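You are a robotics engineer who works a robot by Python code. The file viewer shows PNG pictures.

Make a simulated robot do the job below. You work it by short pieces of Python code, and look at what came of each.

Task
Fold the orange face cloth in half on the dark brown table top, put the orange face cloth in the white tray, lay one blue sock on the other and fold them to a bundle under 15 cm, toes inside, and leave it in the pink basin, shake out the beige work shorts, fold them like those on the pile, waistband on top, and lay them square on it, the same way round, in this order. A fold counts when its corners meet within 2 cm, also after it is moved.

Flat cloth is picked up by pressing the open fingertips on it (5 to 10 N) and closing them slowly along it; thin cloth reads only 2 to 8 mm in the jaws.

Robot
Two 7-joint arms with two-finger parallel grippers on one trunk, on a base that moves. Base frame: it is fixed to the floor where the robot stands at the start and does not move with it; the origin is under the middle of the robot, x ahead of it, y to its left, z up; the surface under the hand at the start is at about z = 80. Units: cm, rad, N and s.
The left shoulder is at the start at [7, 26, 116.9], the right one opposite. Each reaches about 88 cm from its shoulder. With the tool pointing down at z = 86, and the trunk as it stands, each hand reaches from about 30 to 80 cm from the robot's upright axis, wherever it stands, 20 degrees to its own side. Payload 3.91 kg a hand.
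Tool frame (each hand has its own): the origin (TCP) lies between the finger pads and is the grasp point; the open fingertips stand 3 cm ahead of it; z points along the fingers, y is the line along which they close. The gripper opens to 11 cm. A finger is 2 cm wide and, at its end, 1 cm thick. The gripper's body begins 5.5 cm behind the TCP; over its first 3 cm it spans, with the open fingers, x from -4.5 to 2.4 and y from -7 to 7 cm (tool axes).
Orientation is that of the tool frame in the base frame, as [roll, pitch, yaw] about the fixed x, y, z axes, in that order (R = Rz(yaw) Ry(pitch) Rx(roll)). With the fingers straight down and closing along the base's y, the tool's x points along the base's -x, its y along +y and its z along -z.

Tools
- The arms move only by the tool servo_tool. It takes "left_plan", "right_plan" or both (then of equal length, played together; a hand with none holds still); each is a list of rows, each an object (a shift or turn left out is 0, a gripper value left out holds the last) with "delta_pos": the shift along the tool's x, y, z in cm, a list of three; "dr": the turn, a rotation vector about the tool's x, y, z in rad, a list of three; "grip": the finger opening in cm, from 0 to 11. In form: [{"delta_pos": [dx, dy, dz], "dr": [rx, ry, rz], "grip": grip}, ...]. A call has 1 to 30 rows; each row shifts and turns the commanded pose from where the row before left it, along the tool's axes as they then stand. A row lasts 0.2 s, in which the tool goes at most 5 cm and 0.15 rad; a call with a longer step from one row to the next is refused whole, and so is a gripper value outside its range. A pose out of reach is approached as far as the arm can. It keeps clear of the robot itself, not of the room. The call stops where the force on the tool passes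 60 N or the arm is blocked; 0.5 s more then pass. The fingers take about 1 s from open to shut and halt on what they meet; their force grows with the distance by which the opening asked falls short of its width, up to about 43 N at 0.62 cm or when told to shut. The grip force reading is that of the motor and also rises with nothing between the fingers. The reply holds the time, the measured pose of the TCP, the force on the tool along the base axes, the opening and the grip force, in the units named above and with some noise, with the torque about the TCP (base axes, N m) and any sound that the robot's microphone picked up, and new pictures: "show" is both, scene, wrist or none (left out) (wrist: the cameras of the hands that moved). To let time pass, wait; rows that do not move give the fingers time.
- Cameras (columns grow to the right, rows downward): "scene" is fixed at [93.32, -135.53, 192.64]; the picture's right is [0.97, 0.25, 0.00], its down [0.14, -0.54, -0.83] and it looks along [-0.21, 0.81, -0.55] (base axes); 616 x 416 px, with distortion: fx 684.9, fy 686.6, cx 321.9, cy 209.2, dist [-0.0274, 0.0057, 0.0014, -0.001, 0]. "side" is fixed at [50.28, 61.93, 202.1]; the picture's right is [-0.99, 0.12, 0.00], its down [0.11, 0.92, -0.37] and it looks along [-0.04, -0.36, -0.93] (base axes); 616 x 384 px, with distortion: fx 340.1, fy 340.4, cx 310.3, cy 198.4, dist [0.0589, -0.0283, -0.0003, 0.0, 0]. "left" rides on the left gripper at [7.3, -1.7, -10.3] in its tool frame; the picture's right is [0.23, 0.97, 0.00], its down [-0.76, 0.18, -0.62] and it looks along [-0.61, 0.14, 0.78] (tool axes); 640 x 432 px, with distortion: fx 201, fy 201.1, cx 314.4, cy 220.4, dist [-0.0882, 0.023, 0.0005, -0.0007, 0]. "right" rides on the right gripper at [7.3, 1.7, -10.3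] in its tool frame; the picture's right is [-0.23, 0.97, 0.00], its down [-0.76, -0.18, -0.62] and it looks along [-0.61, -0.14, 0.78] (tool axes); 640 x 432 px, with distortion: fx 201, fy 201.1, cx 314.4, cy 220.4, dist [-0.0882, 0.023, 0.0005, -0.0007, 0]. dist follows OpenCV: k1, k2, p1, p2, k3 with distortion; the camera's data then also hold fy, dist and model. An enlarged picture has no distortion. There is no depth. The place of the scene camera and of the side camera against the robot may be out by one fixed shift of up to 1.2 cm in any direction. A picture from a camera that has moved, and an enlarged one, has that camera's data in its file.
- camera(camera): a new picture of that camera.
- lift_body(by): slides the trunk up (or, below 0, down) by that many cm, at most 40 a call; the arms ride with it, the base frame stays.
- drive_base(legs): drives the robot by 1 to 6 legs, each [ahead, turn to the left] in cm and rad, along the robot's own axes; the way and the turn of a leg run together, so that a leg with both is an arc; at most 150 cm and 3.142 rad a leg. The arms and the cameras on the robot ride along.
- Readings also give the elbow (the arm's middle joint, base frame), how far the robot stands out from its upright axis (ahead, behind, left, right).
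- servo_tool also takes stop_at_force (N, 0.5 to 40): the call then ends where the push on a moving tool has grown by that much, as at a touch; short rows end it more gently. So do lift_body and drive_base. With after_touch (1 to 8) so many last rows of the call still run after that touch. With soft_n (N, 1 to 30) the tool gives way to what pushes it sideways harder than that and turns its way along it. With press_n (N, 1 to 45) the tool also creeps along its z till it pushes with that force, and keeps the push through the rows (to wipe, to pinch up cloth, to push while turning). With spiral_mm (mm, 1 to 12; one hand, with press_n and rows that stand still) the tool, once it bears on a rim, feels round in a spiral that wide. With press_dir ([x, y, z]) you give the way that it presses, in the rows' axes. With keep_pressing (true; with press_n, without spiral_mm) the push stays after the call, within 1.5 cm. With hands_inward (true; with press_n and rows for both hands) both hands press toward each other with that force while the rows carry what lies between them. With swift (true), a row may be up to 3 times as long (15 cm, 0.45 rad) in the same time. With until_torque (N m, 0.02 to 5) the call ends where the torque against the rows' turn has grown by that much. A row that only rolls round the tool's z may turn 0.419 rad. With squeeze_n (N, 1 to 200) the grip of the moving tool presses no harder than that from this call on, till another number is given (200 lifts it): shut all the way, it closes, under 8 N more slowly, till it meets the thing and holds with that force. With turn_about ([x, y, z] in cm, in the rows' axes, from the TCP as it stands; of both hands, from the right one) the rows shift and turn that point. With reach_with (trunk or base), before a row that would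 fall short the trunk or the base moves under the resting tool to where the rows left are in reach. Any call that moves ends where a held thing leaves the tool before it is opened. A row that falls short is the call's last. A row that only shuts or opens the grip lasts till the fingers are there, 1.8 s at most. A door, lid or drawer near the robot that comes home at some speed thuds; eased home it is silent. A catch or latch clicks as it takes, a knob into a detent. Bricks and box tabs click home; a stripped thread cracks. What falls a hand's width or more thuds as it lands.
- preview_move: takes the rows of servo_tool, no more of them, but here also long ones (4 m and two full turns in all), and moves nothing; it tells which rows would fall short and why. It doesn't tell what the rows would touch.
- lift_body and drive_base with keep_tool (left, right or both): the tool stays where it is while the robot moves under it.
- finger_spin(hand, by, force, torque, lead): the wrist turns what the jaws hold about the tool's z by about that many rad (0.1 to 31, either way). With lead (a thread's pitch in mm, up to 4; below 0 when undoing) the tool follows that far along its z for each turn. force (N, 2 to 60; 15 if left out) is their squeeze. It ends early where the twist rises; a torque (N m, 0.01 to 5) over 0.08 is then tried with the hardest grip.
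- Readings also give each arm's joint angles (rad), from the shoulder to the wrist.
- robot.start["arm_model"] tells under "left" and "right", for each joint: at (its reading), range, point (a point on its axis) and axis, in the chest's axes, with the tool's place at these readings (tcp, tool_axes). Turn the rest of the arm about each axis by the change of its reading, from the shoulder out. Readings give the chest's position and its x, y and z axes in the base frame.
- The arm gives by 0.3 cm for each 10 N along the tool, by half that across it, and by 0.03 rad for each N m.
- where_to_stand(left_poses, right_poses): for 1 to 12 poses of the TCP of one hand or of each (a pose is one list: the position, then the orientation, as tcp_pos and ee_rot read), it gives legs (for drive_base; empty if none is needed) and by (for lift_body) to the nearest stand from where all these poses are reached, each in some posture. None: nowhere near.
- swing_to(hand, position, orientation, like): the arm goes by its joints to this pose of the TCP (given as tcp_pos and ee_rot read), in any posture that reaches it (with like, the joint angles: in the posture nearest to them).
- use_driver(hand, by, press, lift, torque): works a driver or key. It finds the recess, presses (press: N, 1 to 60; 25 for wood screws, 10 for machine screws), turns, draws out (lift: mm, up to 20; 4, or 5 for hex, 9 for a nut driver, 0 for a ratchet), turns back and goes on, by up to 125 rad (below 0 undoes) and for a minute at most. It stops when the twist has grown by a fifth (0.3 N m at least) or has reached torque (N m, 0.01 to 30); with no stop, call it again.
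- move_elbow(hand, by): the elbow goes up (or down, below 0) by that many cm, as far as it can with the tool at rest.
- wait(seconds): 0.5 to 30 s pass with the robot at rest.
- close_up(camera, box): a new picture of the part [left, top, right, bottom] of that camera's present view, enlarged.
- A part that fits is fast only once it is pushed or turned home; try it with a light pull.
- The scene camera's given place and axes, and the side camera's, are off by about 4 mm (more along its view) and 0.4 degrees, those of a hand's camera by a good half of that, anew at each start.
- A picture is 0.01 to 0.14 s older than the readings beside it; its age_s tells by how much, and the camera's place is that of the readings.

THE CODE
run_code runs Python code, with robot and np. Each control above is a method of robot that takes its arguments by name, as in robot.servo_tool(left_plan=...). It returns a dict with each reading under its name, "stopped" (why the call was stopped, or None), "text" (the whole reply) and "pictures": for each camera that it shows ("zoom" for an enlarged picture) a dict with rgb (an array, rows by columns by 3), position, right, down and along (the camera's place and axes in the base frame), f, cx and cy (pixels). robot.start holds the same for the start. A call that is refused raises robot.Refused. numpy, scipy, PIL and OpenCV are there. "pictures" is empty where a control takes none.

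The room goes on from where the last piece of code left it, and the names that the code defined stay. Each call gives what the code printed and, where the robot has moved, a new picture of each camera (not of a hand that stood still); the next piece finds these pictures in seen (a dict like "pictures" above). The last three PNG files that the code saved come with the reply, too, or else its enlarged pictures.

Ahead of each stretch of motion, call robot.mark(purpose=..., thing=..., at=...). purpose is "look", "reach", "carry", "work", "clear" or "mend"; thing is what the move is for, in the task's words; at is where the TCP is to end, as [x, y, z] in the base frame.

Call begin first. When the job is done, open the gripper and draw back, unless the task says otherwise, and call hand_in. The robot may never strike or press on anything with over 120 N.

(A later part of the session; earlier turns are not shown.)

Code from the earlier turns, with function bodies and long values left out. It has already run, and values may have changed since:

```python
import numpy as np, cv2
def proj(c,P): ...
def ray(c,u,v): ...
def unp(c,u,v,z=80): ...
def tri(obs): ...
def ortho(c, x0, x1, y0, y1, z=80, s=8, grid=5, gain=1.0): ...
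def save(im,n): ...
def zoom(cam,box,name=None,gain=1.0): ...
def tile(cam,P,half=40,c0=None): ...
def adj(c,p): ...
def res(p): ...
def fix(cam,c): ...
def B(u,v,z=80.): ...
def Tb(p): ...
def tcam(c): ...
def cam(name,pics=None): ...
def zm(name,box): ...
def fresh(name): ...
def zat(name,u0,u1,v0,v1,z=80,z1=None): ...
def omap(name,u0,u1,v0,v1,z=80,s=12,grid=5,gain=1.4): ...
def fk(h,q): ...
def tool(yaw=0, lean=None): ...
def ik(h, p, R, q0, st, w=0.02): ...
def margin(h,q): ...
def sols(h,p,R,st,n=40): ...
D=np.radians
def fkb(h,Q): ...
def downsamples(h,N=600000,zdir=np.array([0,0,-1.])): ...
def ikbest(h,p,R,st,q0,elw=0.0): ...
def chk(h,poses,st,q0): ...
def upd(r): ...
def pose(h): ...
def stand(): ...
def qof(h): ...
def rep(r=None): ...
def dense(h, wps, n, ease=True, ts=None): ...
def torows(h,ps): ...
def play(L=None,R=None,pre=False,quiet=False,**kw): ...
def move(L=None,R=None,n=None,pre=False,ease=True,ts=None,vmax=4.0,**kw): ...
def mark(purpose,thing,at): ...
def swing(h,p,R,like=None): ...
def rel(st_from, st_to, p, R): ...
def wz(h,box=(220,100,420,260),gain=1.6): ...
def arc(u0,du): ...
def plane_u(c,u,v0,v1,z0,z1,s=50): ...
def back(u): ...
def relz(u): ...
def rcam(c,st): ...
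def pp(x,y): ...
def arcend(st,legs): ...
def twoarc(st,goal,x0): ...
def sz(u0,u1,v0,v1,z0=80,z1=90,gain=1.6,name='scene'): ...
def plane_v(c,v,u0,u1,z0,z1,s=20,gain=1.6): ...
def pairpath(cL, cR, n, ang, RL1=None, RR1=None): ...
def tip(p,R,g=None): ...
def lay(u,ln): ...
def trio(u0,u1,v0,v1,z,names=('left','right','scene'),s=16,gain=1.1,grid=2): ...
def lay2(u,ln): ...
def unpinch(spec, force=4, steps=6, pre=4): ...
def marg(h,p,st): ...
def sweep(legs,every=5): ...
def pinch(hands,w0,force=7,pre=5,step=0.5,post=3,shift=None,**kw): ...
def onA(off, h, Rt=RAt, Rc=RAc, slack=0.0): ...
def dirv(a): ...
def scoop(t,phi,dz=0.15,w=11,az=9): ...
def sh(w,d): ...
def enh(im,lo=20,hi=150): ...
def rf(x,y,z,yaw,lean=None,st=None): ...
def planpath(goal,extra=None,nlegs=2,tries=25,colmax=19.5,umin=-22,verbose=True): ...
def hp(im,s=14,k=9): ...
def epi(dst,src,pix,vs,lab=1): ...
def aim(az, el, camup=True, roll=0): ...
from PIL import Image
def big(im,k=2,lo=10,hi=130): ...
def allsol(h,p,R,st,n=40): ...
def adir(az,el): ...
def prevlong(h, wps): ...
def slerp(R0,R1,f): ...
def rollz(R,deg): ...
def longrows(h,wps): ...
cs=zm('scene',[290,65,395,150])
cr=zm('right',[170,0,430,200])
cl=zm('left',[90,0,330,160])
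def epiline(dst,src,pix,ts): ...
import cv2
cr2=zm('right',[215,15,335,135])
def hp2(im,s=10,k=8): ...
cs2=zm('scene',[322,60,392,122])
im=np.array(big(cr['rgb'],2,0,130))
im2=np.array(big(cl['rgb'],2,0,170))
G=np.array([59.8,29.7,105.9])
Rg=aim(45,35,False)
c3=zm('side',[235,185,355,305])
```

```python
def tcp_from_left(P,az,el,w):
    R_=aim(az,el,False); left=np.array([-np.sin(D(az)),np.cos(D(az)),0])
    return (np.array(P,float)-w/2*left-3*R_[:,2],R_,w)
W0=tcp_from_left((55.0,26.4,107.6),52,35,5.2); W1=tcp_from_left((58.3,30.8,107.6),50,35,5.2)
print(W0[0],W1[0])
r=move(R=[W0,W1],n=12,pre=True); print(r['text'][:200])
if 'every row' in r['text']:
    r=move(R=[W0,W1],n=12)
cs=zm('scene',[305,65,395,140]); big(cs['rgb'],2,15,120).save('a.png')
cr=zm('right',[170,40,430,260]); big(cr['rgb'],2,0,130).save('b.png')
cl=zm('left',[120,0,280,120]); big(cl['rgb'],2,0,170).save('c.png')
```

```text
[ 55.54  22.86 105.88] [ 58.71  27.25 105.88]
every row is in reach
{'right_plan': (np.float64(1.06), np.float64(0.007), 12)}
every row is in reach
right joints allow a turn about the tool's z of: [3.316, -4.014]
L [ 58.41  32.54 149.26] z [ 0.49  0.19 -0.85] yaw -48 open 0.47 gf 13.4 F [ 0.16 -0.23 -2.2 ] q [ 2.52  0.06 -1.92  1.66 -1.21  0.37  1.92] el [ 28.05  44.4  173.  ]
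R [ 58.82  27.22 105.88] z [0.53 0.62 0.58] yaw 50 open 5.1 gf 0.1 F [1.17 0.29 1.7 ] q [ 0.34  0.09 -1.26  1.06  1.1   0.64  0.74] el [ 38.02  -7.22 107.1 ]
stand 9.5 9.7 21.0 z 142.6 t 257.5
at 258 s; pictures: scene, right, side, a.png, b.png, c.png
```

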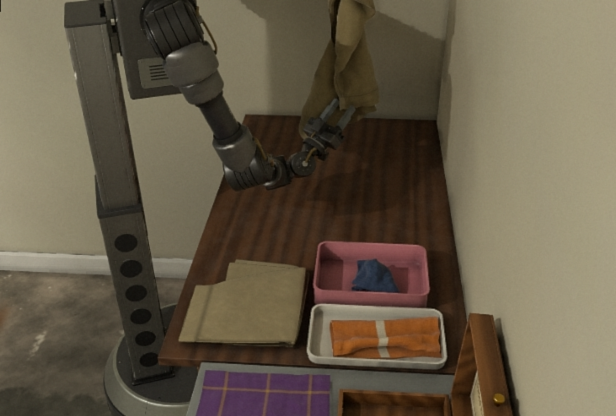

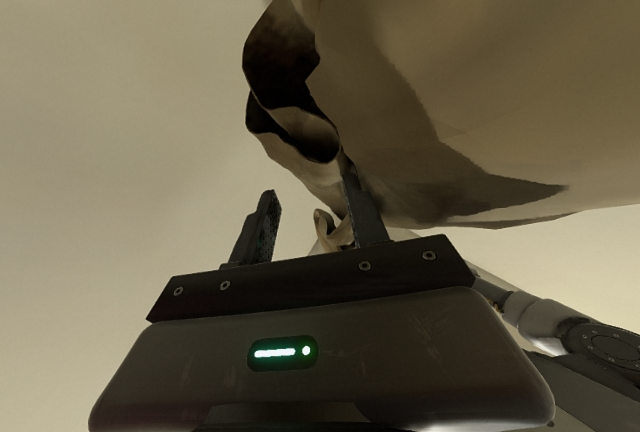

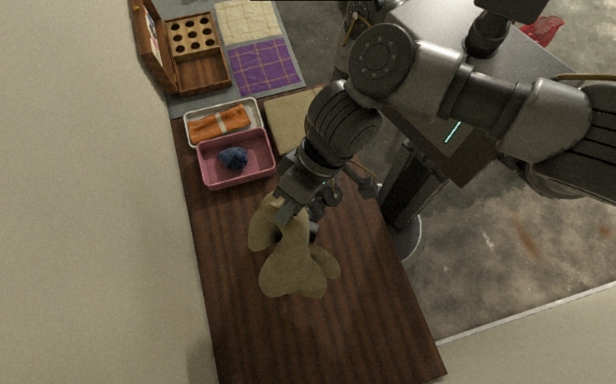

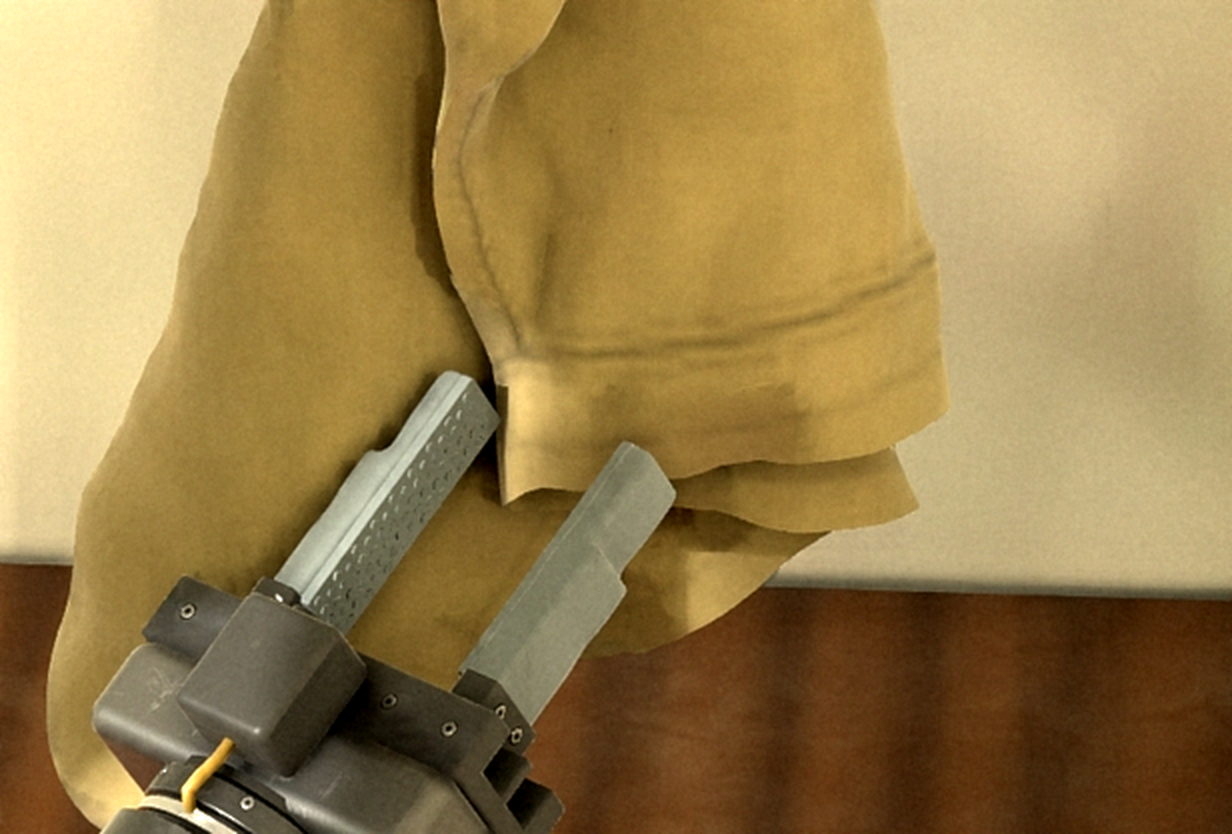

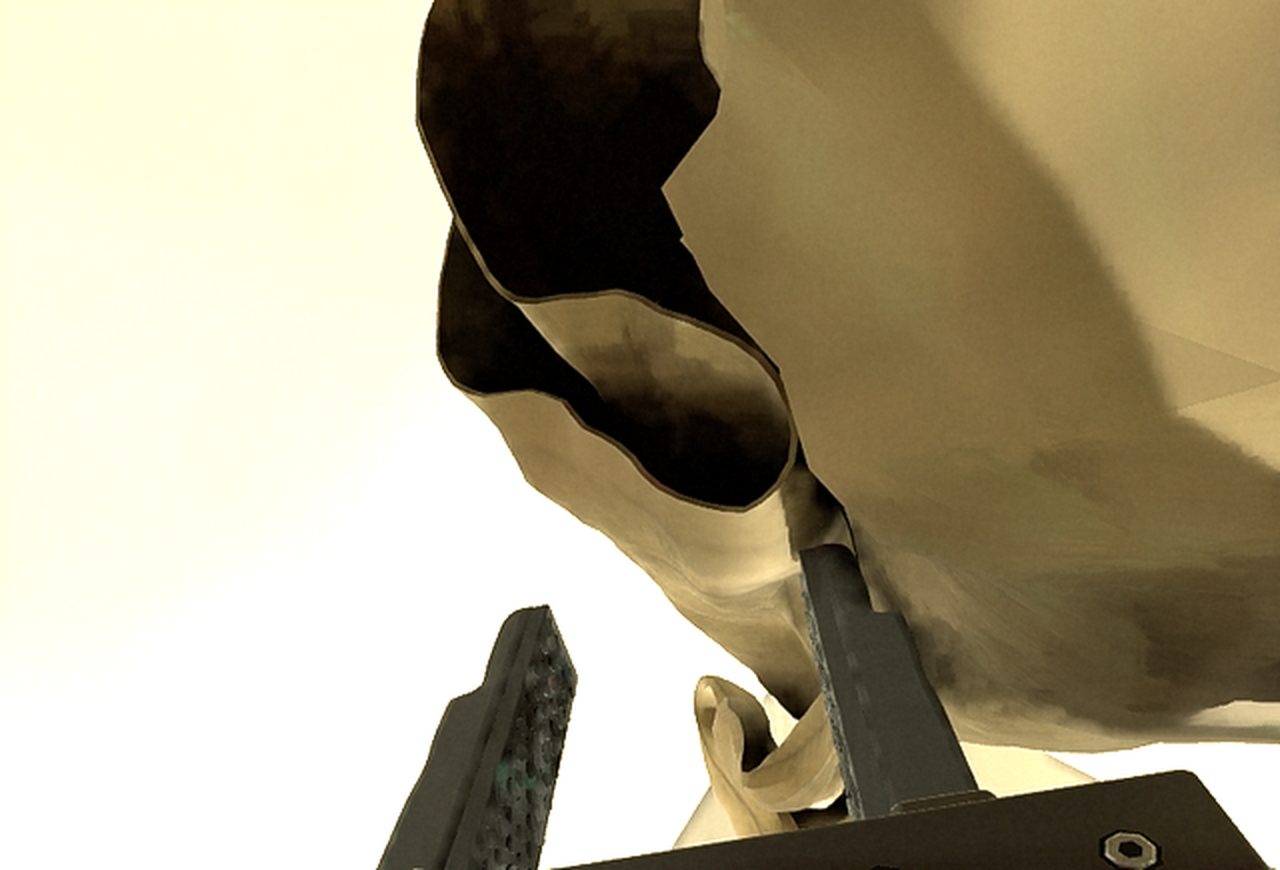

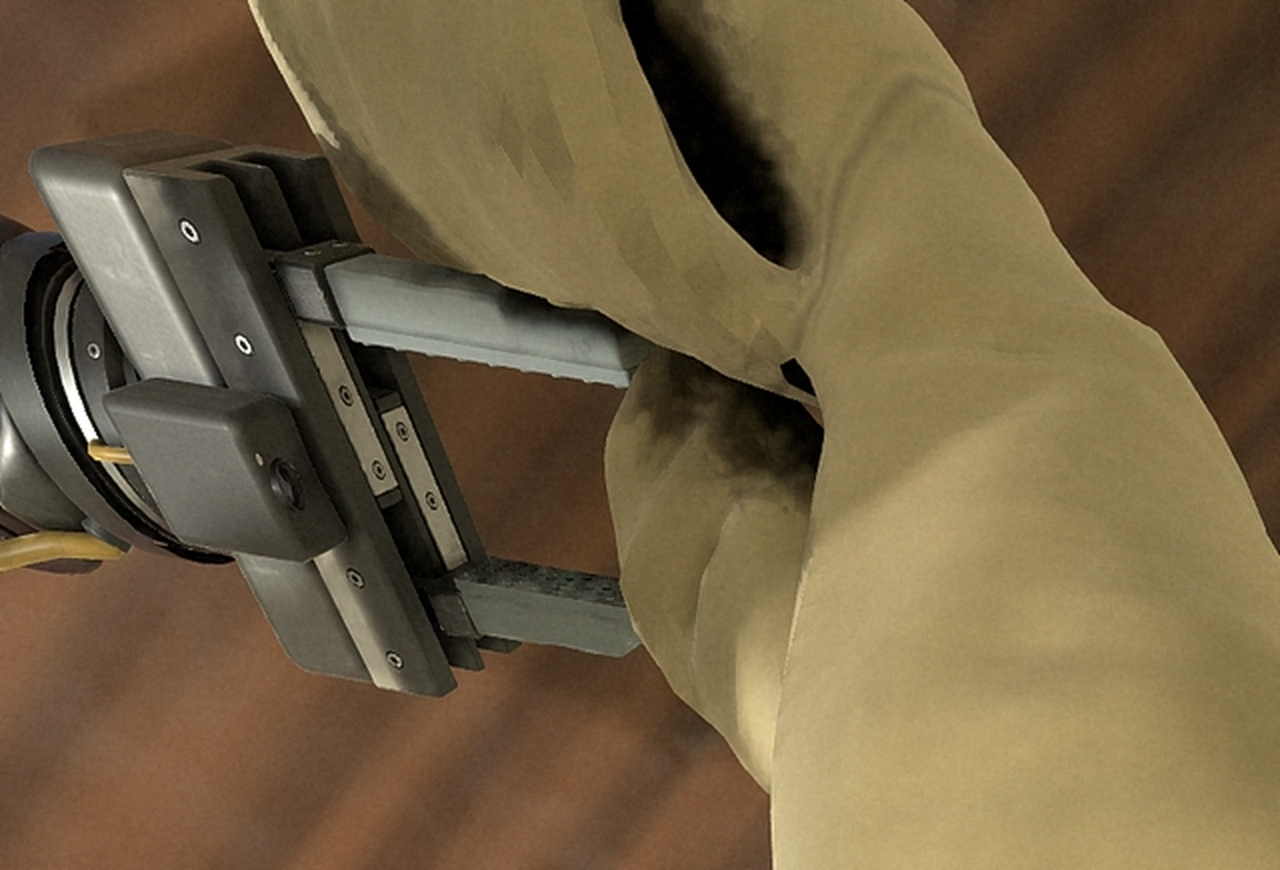

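```python
print(tri([(cs,507/2,503/2),(cr,795/2,440/2)]), tri([(cs,530/2,490/2),(cr,745/2,510/2)]))
for px,z in [((765,360),104.4),((700,320),104.5),((625,292),105),((660,485),105.3),((570,402),105.3)]:
    print(px,unp(cr,px[0]/2,px[1]/2,z))
W2=tcp_from_left((59.0,32.3,107.6),48,35,5.2); W3=tcp_from_left((60.7,34.0,107.7),43,35,5.2)
print(W2[0],W3[0])
r=move(R=[W2,W3],n=9,pre=True); print(r['text'][:200])
if 'every row' in r['text']:
    r=move(R=[W2,W3],n=9)
cs=zm('scene',[305,65,395,140]); big(cs['rgb'],2,15,120).save('a.png')
cr=zm('right',[170,60,430,280]); big(cr['rgb'],2,0,130).save('b.png')
cl=zm('left',[120,0,280,120]); big(cl['rgb'],2,0,170).save('c.png')
```

```text
(array([ 59.15,  31.25, 104.14]), [np.float64(0.09843808124983087), np.float64(0.0984380812498181)]) (array([ 59.71,  30.25, 105.06]), [np.float64(0.1849746651339542), np.float64(0.1849746651339552)])
(765, 360) [ 60.42  32.55 104.4 ]
(700, 320) [ 61.99  32.9  104.5 ]
(625, 292) [ 64.09  33.26 105.  ]
(660, 485) [ 61.28  30.11 105.3 ]
(570, 402) [ 63.91  30.87 105.3 ]
[ 59.29  28.73 105.88] [ 60.68  30.42 105.98]
every row is in reach
{'right_plan': (np.float64(0.6), np.float64(0.02), 9)}
every row is in reach
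right joints allow a turn about the tool's z of: [2.967, -4.014]
L [ 58.41  32.56 149.26] z [ 0.49  0.19 -0.85] yaw -48 open 0.47 gf 14.2 F [ 0.24 -0.35 -2.1 ] q [ 2.53  0.06 -1.92  1.66 -1.21  0.37  1.92] el [ 28.05  44.4  173.  ]
R [ 60.63  30.43 105.99] z [0.6  0.56 0.57] yaw 43 open 5.1 gf 0.0 F [1.27 0.27 2.1 ] q [ 0.35 -0.07 -1.15  0.86  1.11  0.68  0.71] el [ 36.67  -1.37 107.8 ]
stand 9.5 9.7 21.0 z 142.6 t 260.4
at 261 s; pictures: scene, right, side, a.png, b.png, c.png
```

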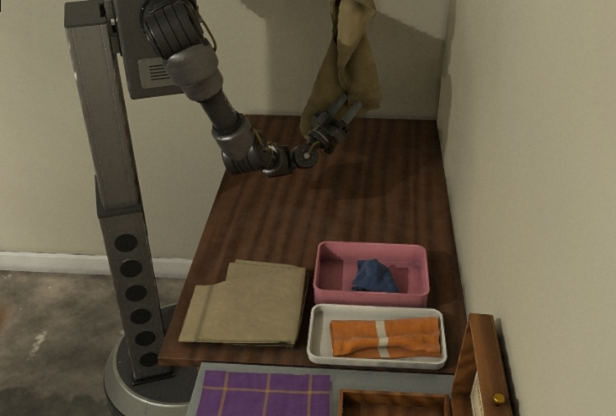

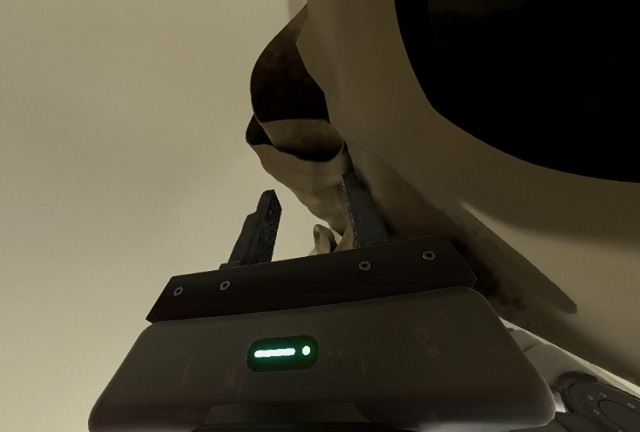

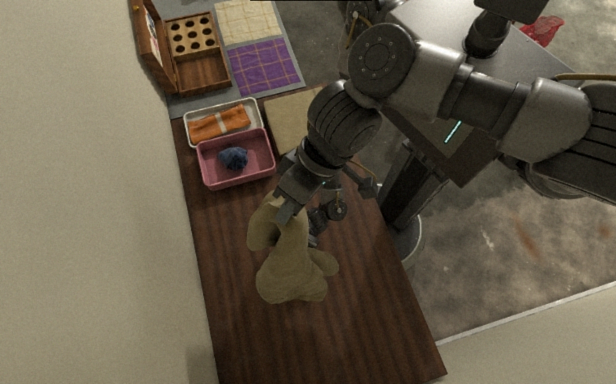

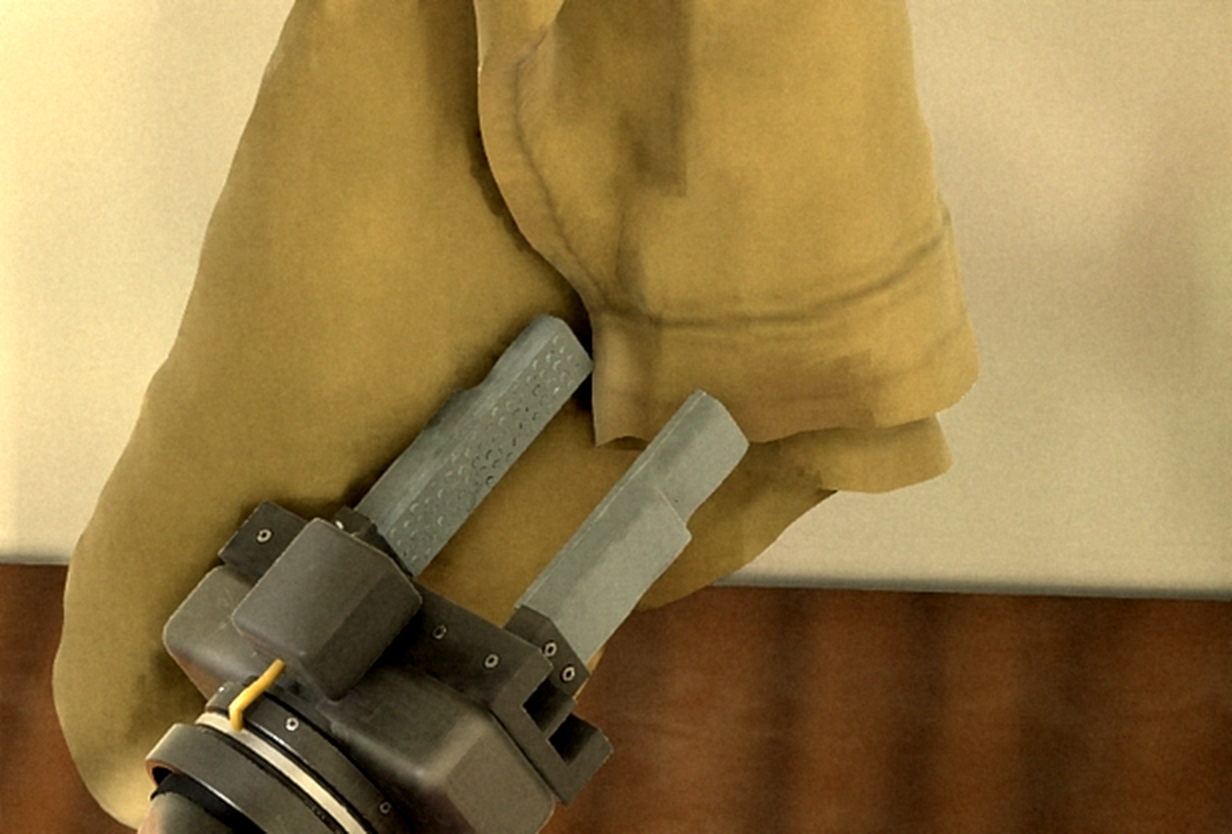

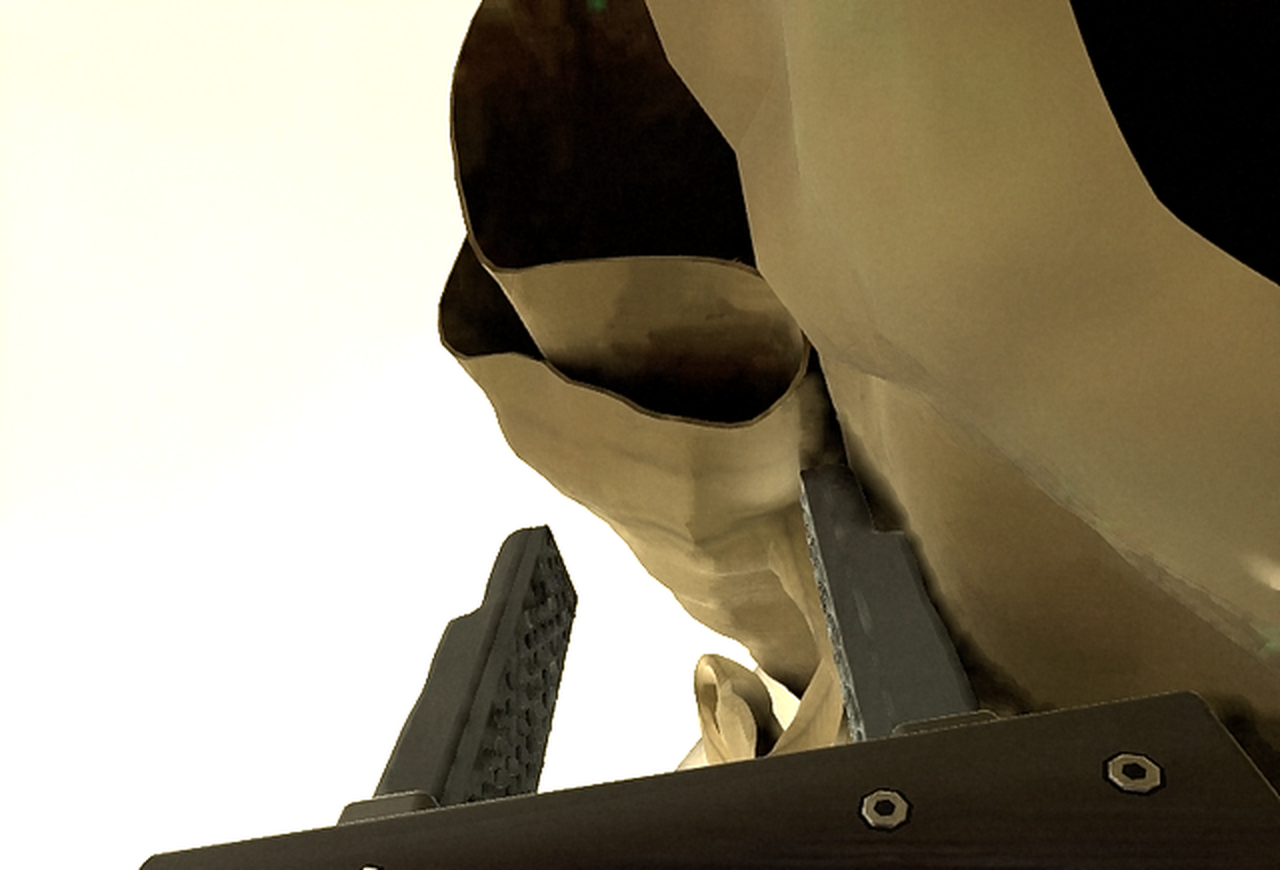

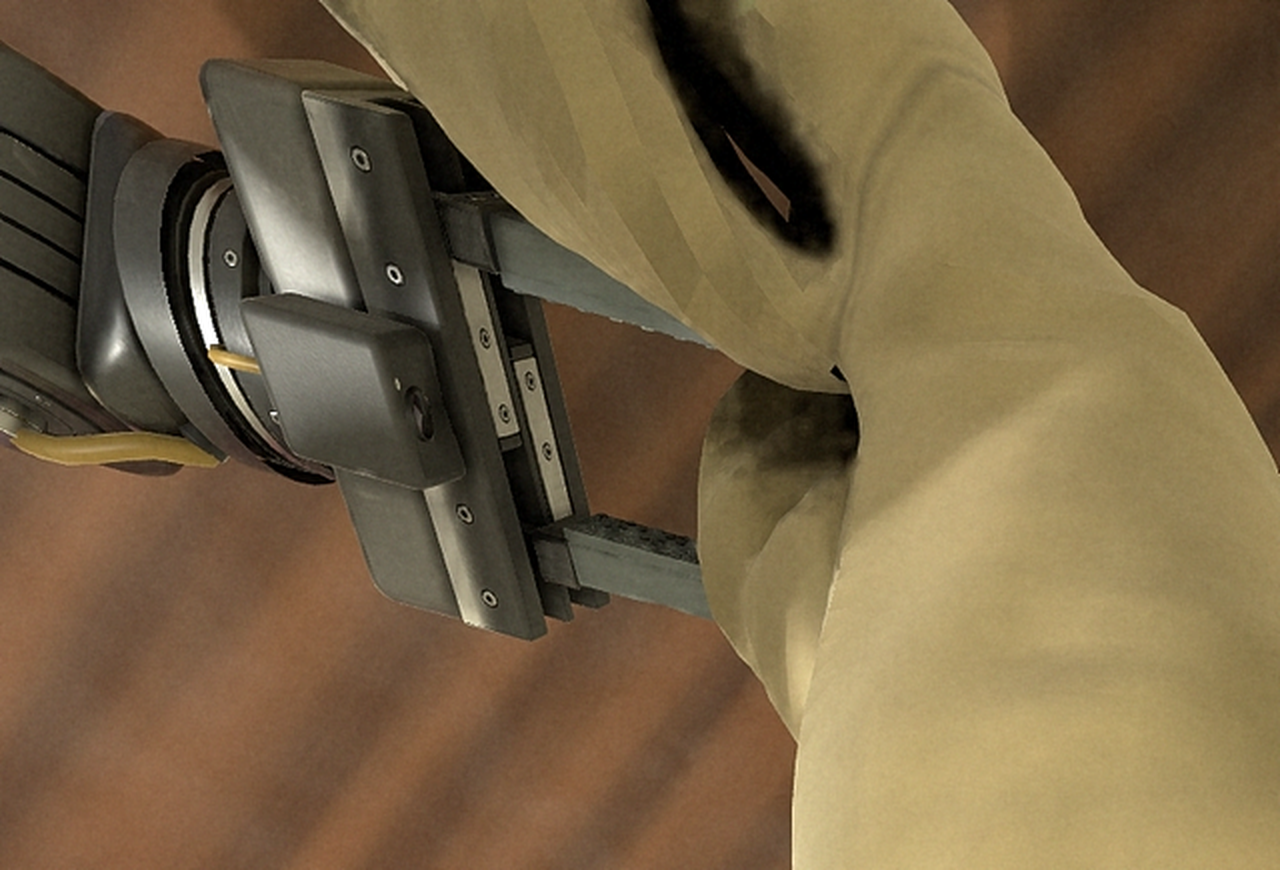

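```python
print(tri([(cs,597/2,445/2),(cr,806/2,360/2)]), tri([(cs,620/2,436/2),(cr,765/2,415/2)]))
W4=tcp_from_left((58.9,34.4,107.7),43,35,6.4); W5=tcp_from_left((58.3,35.4,107.7),43,35,7.0)
print(W4[0],W5[0])
r=move(R=[W4,W5],n=7,pre=True); print(r['text'][:200])
if 'every row' in r['text']:
    r=move(R=[W4,W5],n=7)
cs=zm('scene',[305,65,395,140]); big(cs['rgb'],2,15,120).save('a.png')
cr=zm('right',[170,60,430,280]); big(cr['rgb'],2,0,130).save('b.png')
cl=zm('left',[120,0,280,120]); big(cl['rgb'],2,0,170).save('c.png')
```

```text
(array([ 61.37,  34.48, 104.34]), [np.float64(0.10582199282845807), np.float64(0.10582199282845475)]) (array([ 61.84,  33.68, 105.08]), [np.float64(0.27290633836850786), np.float64(0.2729063383685148)])
[ 59.29  30.38 105.98] [ 58.89  31.16 105.98]
every row is in reach
{'right_plan': (np.float64(0.45), np.float64(0.001), 7)}
every row is in reach
right joints allow a turn about the tool's z of: [2.618, -1.222]
L [ 58.42  32.52 149.27] z [ 0.49  0.19 -0.85] yaw -48 open 0.47 gf 13.6 F [ 0.24 -0.35 -2.1 ] q [ 2.53  0.06 -1.92  1.66 -1.21  0.37  1.92] el [ 28.05  44.4  173.  ]
R [ 58.91  31.17 105.99] z [0.6  0.56 0.58] yaw 43 open 6.9 gf 0.0 F [0.9  0.44 1.7 ] q [ 0.33 -0.09 -1.16  0.88  1.12  0.68  0.68] el [ 35.63  -0.97 107.6 ]
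stand 9.5 9.7 21.0 z 142.6 t 263.2
at 265 s; pictures: scene, right, side, a.png, b.png, c.png
```

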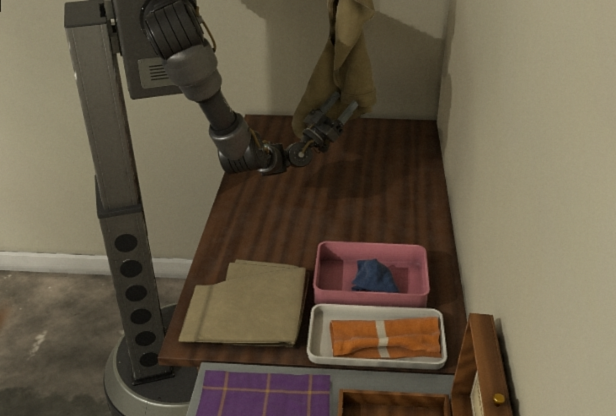

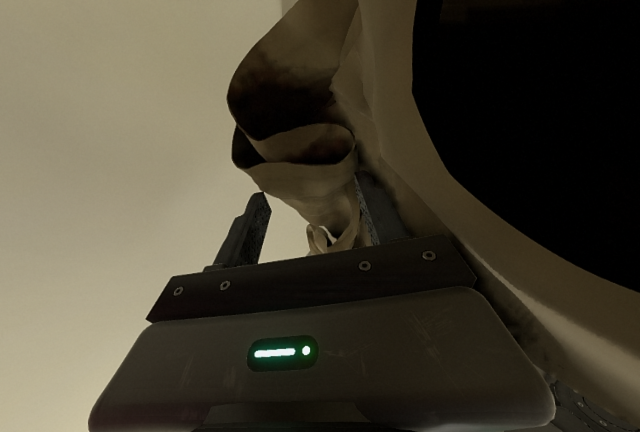

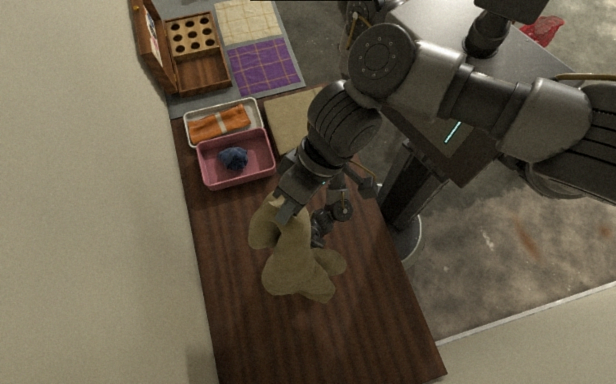

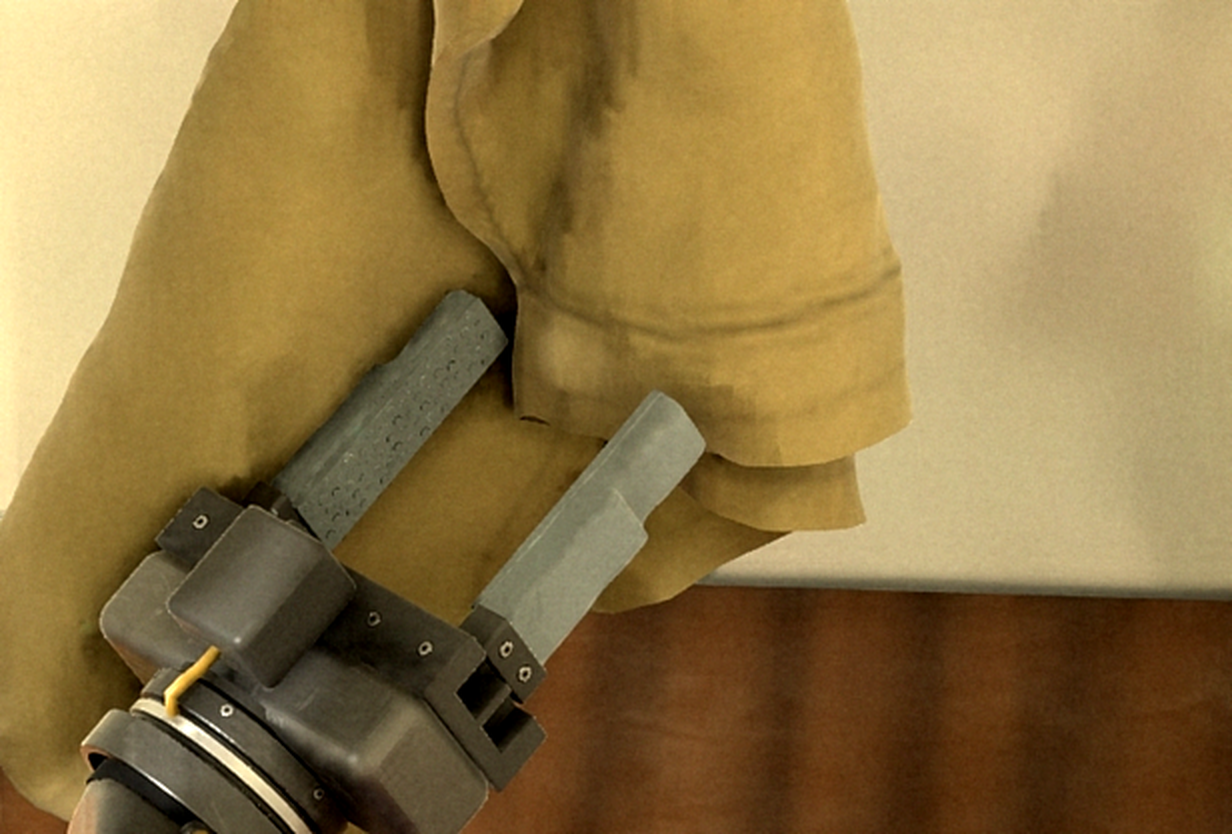

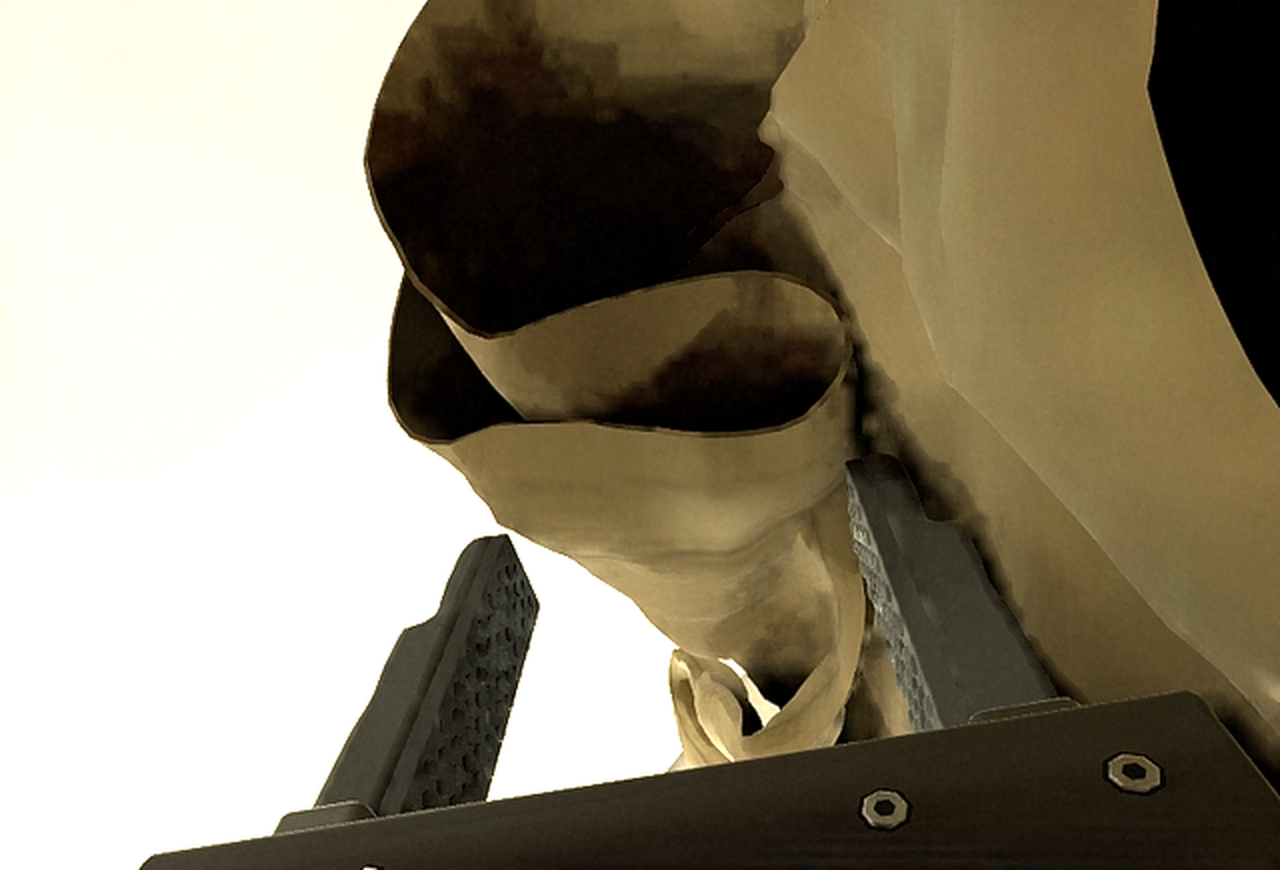

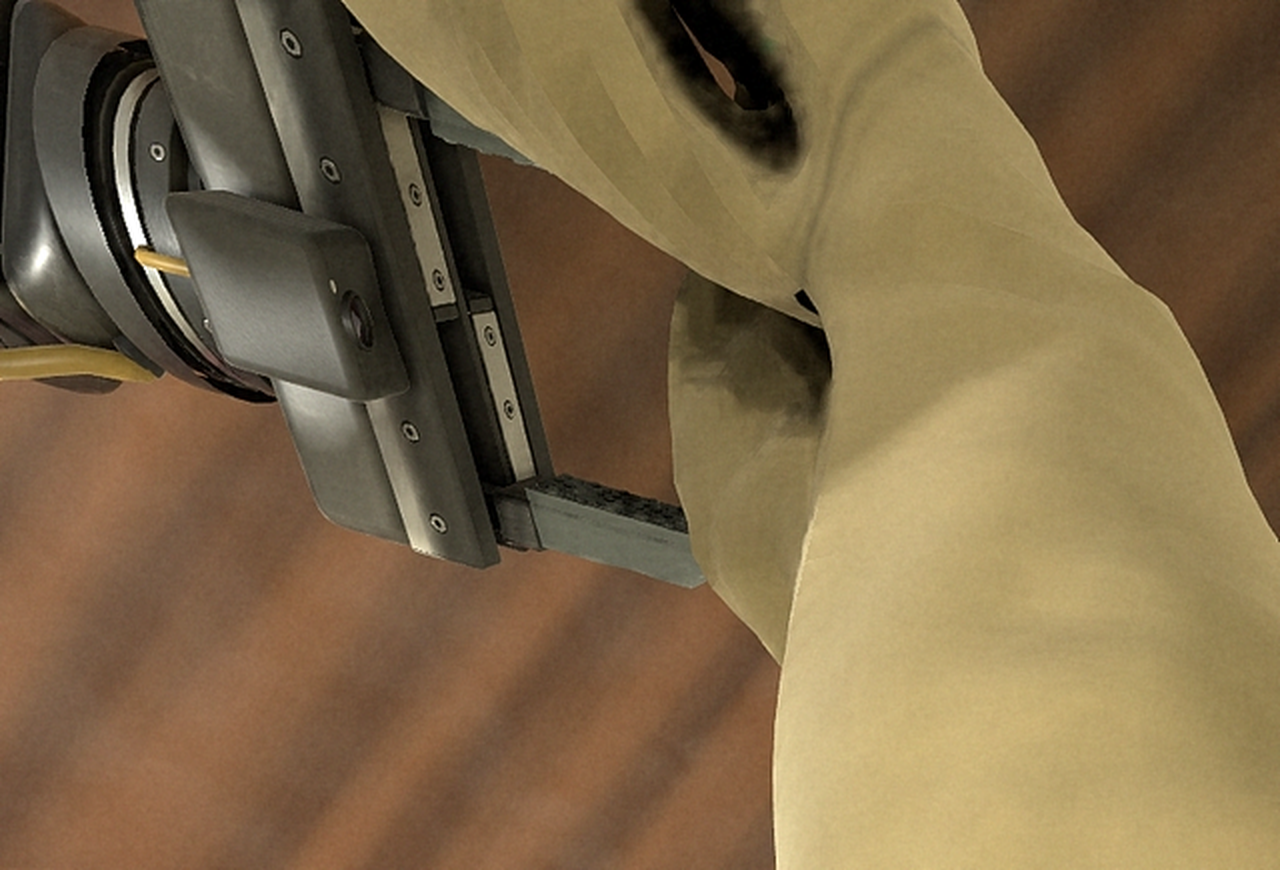

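```python
print(tri([(cs,517/2,418/2),(cr,850/2,340/2)]))
Lp=[((52.5,26.5,149.2),tool(D(-15),(0.5,0.2)),None)]
r=move(L=Lp,n=14,pre=True); print(r['text'][:200])
if 'every row' in r['text']:
    mark('carry','beige work shorts (waist corner into the right hand)',(52.5,26.5,149.2))
    r=move(L=Lp,n=14)
cs=zm('scene',[295,65,385,140]); big(cs['rgb'],2,15,120).save('a.png')
cr=zm('right',[170,60,430,280]); big(cr['rgb'],2,0,130).save('b.png')
```

```text
(array([ 59.21,  35.95, 104.34]), [np.float64(0.06291993875595786), np.float64(0.06291993875595091)])
every row is in reach
{'left_plan': (np.float64(0.7), np.float64(0.052), 14)}
every row is in reach
left joints allow a turn about the tool's z of: [5.934, -0.175]
L [ 52.48  26.47 149.2 ] z [ 0.48  0.19 -0.86] yaw -11 open 0.47 gf 13.5 F [ 0.36 -0.27 -2.2 ] q [ 2.6   0.   -1.78  1.81 -1.25  0.43  2.77] el [ 26.38  41.46 174.6 ]
R [ 58.91  31.18 105.99] z [0.6  0.56 0.58] yaw 43 open 6.9 gf 0.0 F [1.17 0.29 1.9 ] q [ 0.33 -0.09 -1.16  0.88  1.12  0.68  0.68] el [ 35.63  -0.97 107.6 ]
stand 9.5 9.7 21.0 z 142.6 t 267.7
at 269 s; pictures: scene, left, side, a.png, b.png
```

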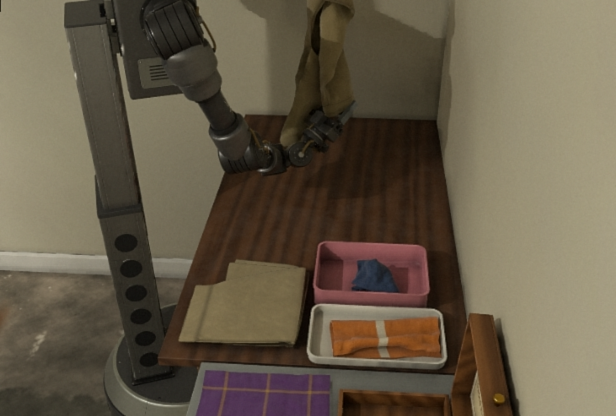

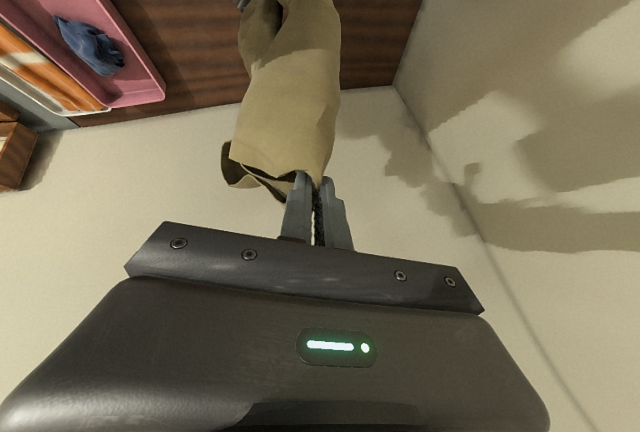

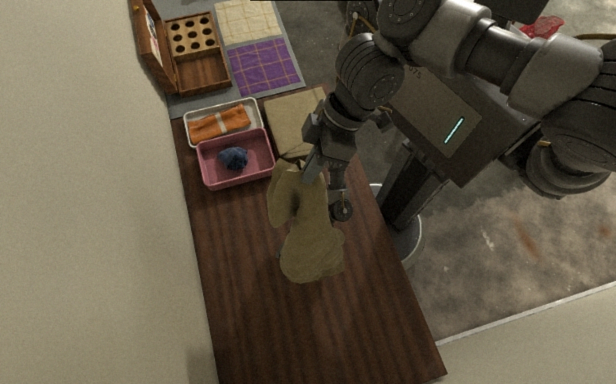

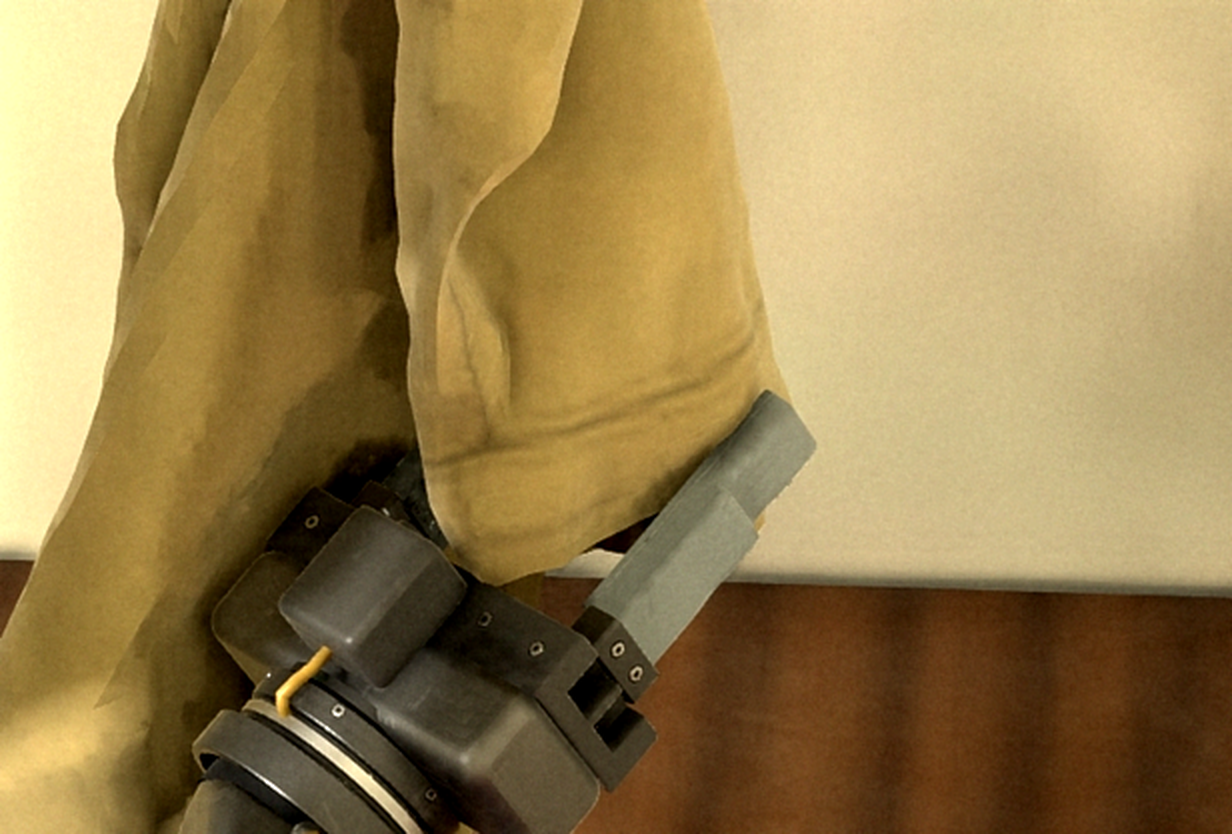

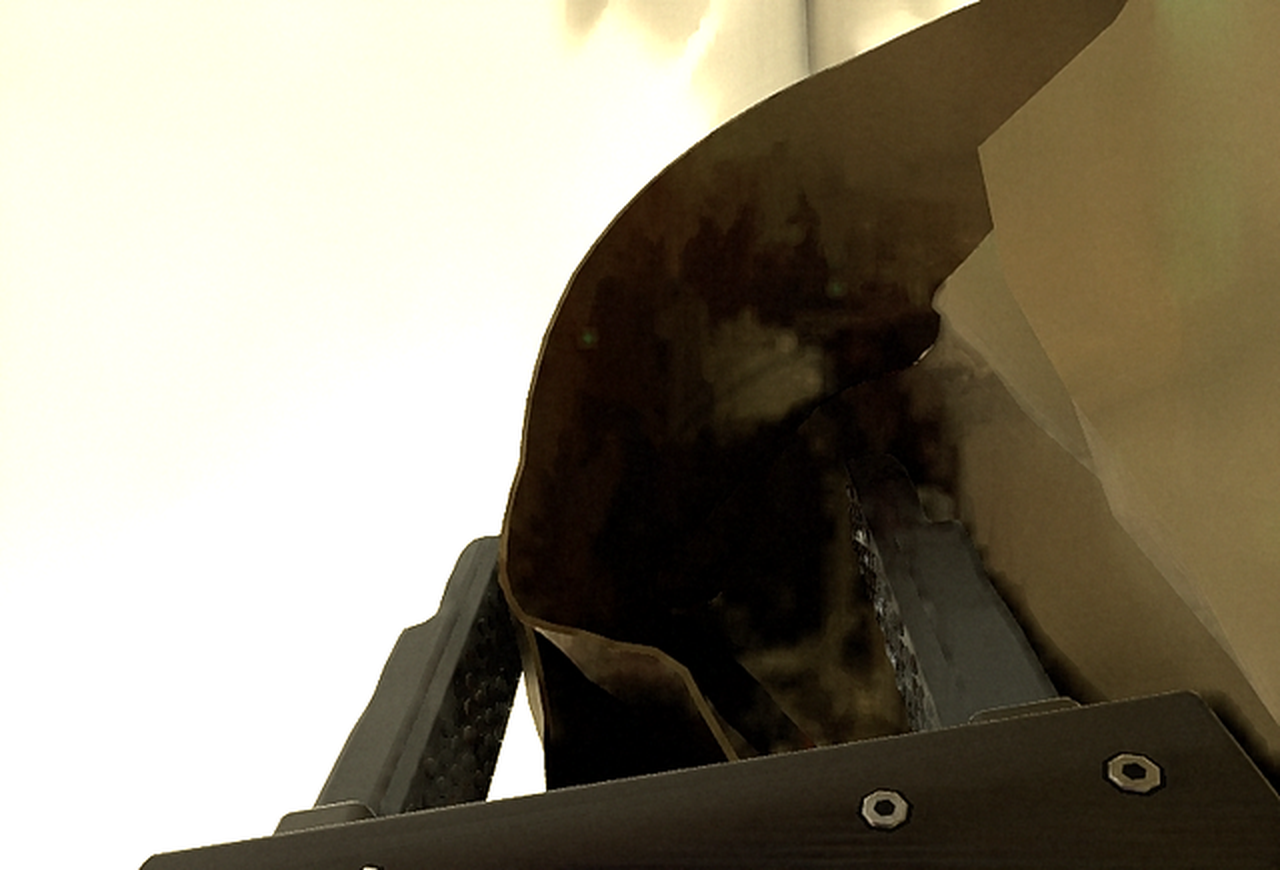

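```python
rep(); print(pose('right'), pose('left'))
cs=zm('scene',[305,70,375,135]); big(cs['rgb'],2,10,100).save('a.png')
cr=zm('right',[200,100,420,280]); big(cr['rgb'],2,0,70).save('b.png')
cl=zm('left',[190,0,370,110]); big(cl['rgb'],2,0,150).save('c.png')
```

```text
L [ 52.48  26.47 149.2 ] z [ 0.48  0.19 -0.86] yaw -11 open 0.47 gf 13.5 F [ 0.36 -0.27 -2.2 ] q [ 2.6   0.   -1.78  1.81 -1.25  0.43  2.77] el [ 26.38  41.46 174.6 ]
R [ 58.91  31.18 105.99] z [0.6  0.56 0.58] yaw 43 open 6.9 gf 0.0 F [1.17 0.29 1.9 ] q [ 0.33 -0.09 -1.16  0.88  1.12  0.68  0.68] el [ 35.63  -0.97 107.6 ]
stand 9.5 9.7 21.0 z 142.6 t 267.7
(array([ 58.91,  31.18, 105.99]), array([[ 0.42, -0.68,  0.6 ],
       [ 0.39,  0.73,  0.56],
       [-0.82,  0.  ,  0.58]])) (array([ 52.48,  26.47, 149.2 ]), array([[-0.86,  0.18,  0.48],
       [ 0.3 ,  0.94,  0.19],
       [-0.41,  0.31, -0.86]]))
at 269 s; pictures: a.png, b.png, c.png
```

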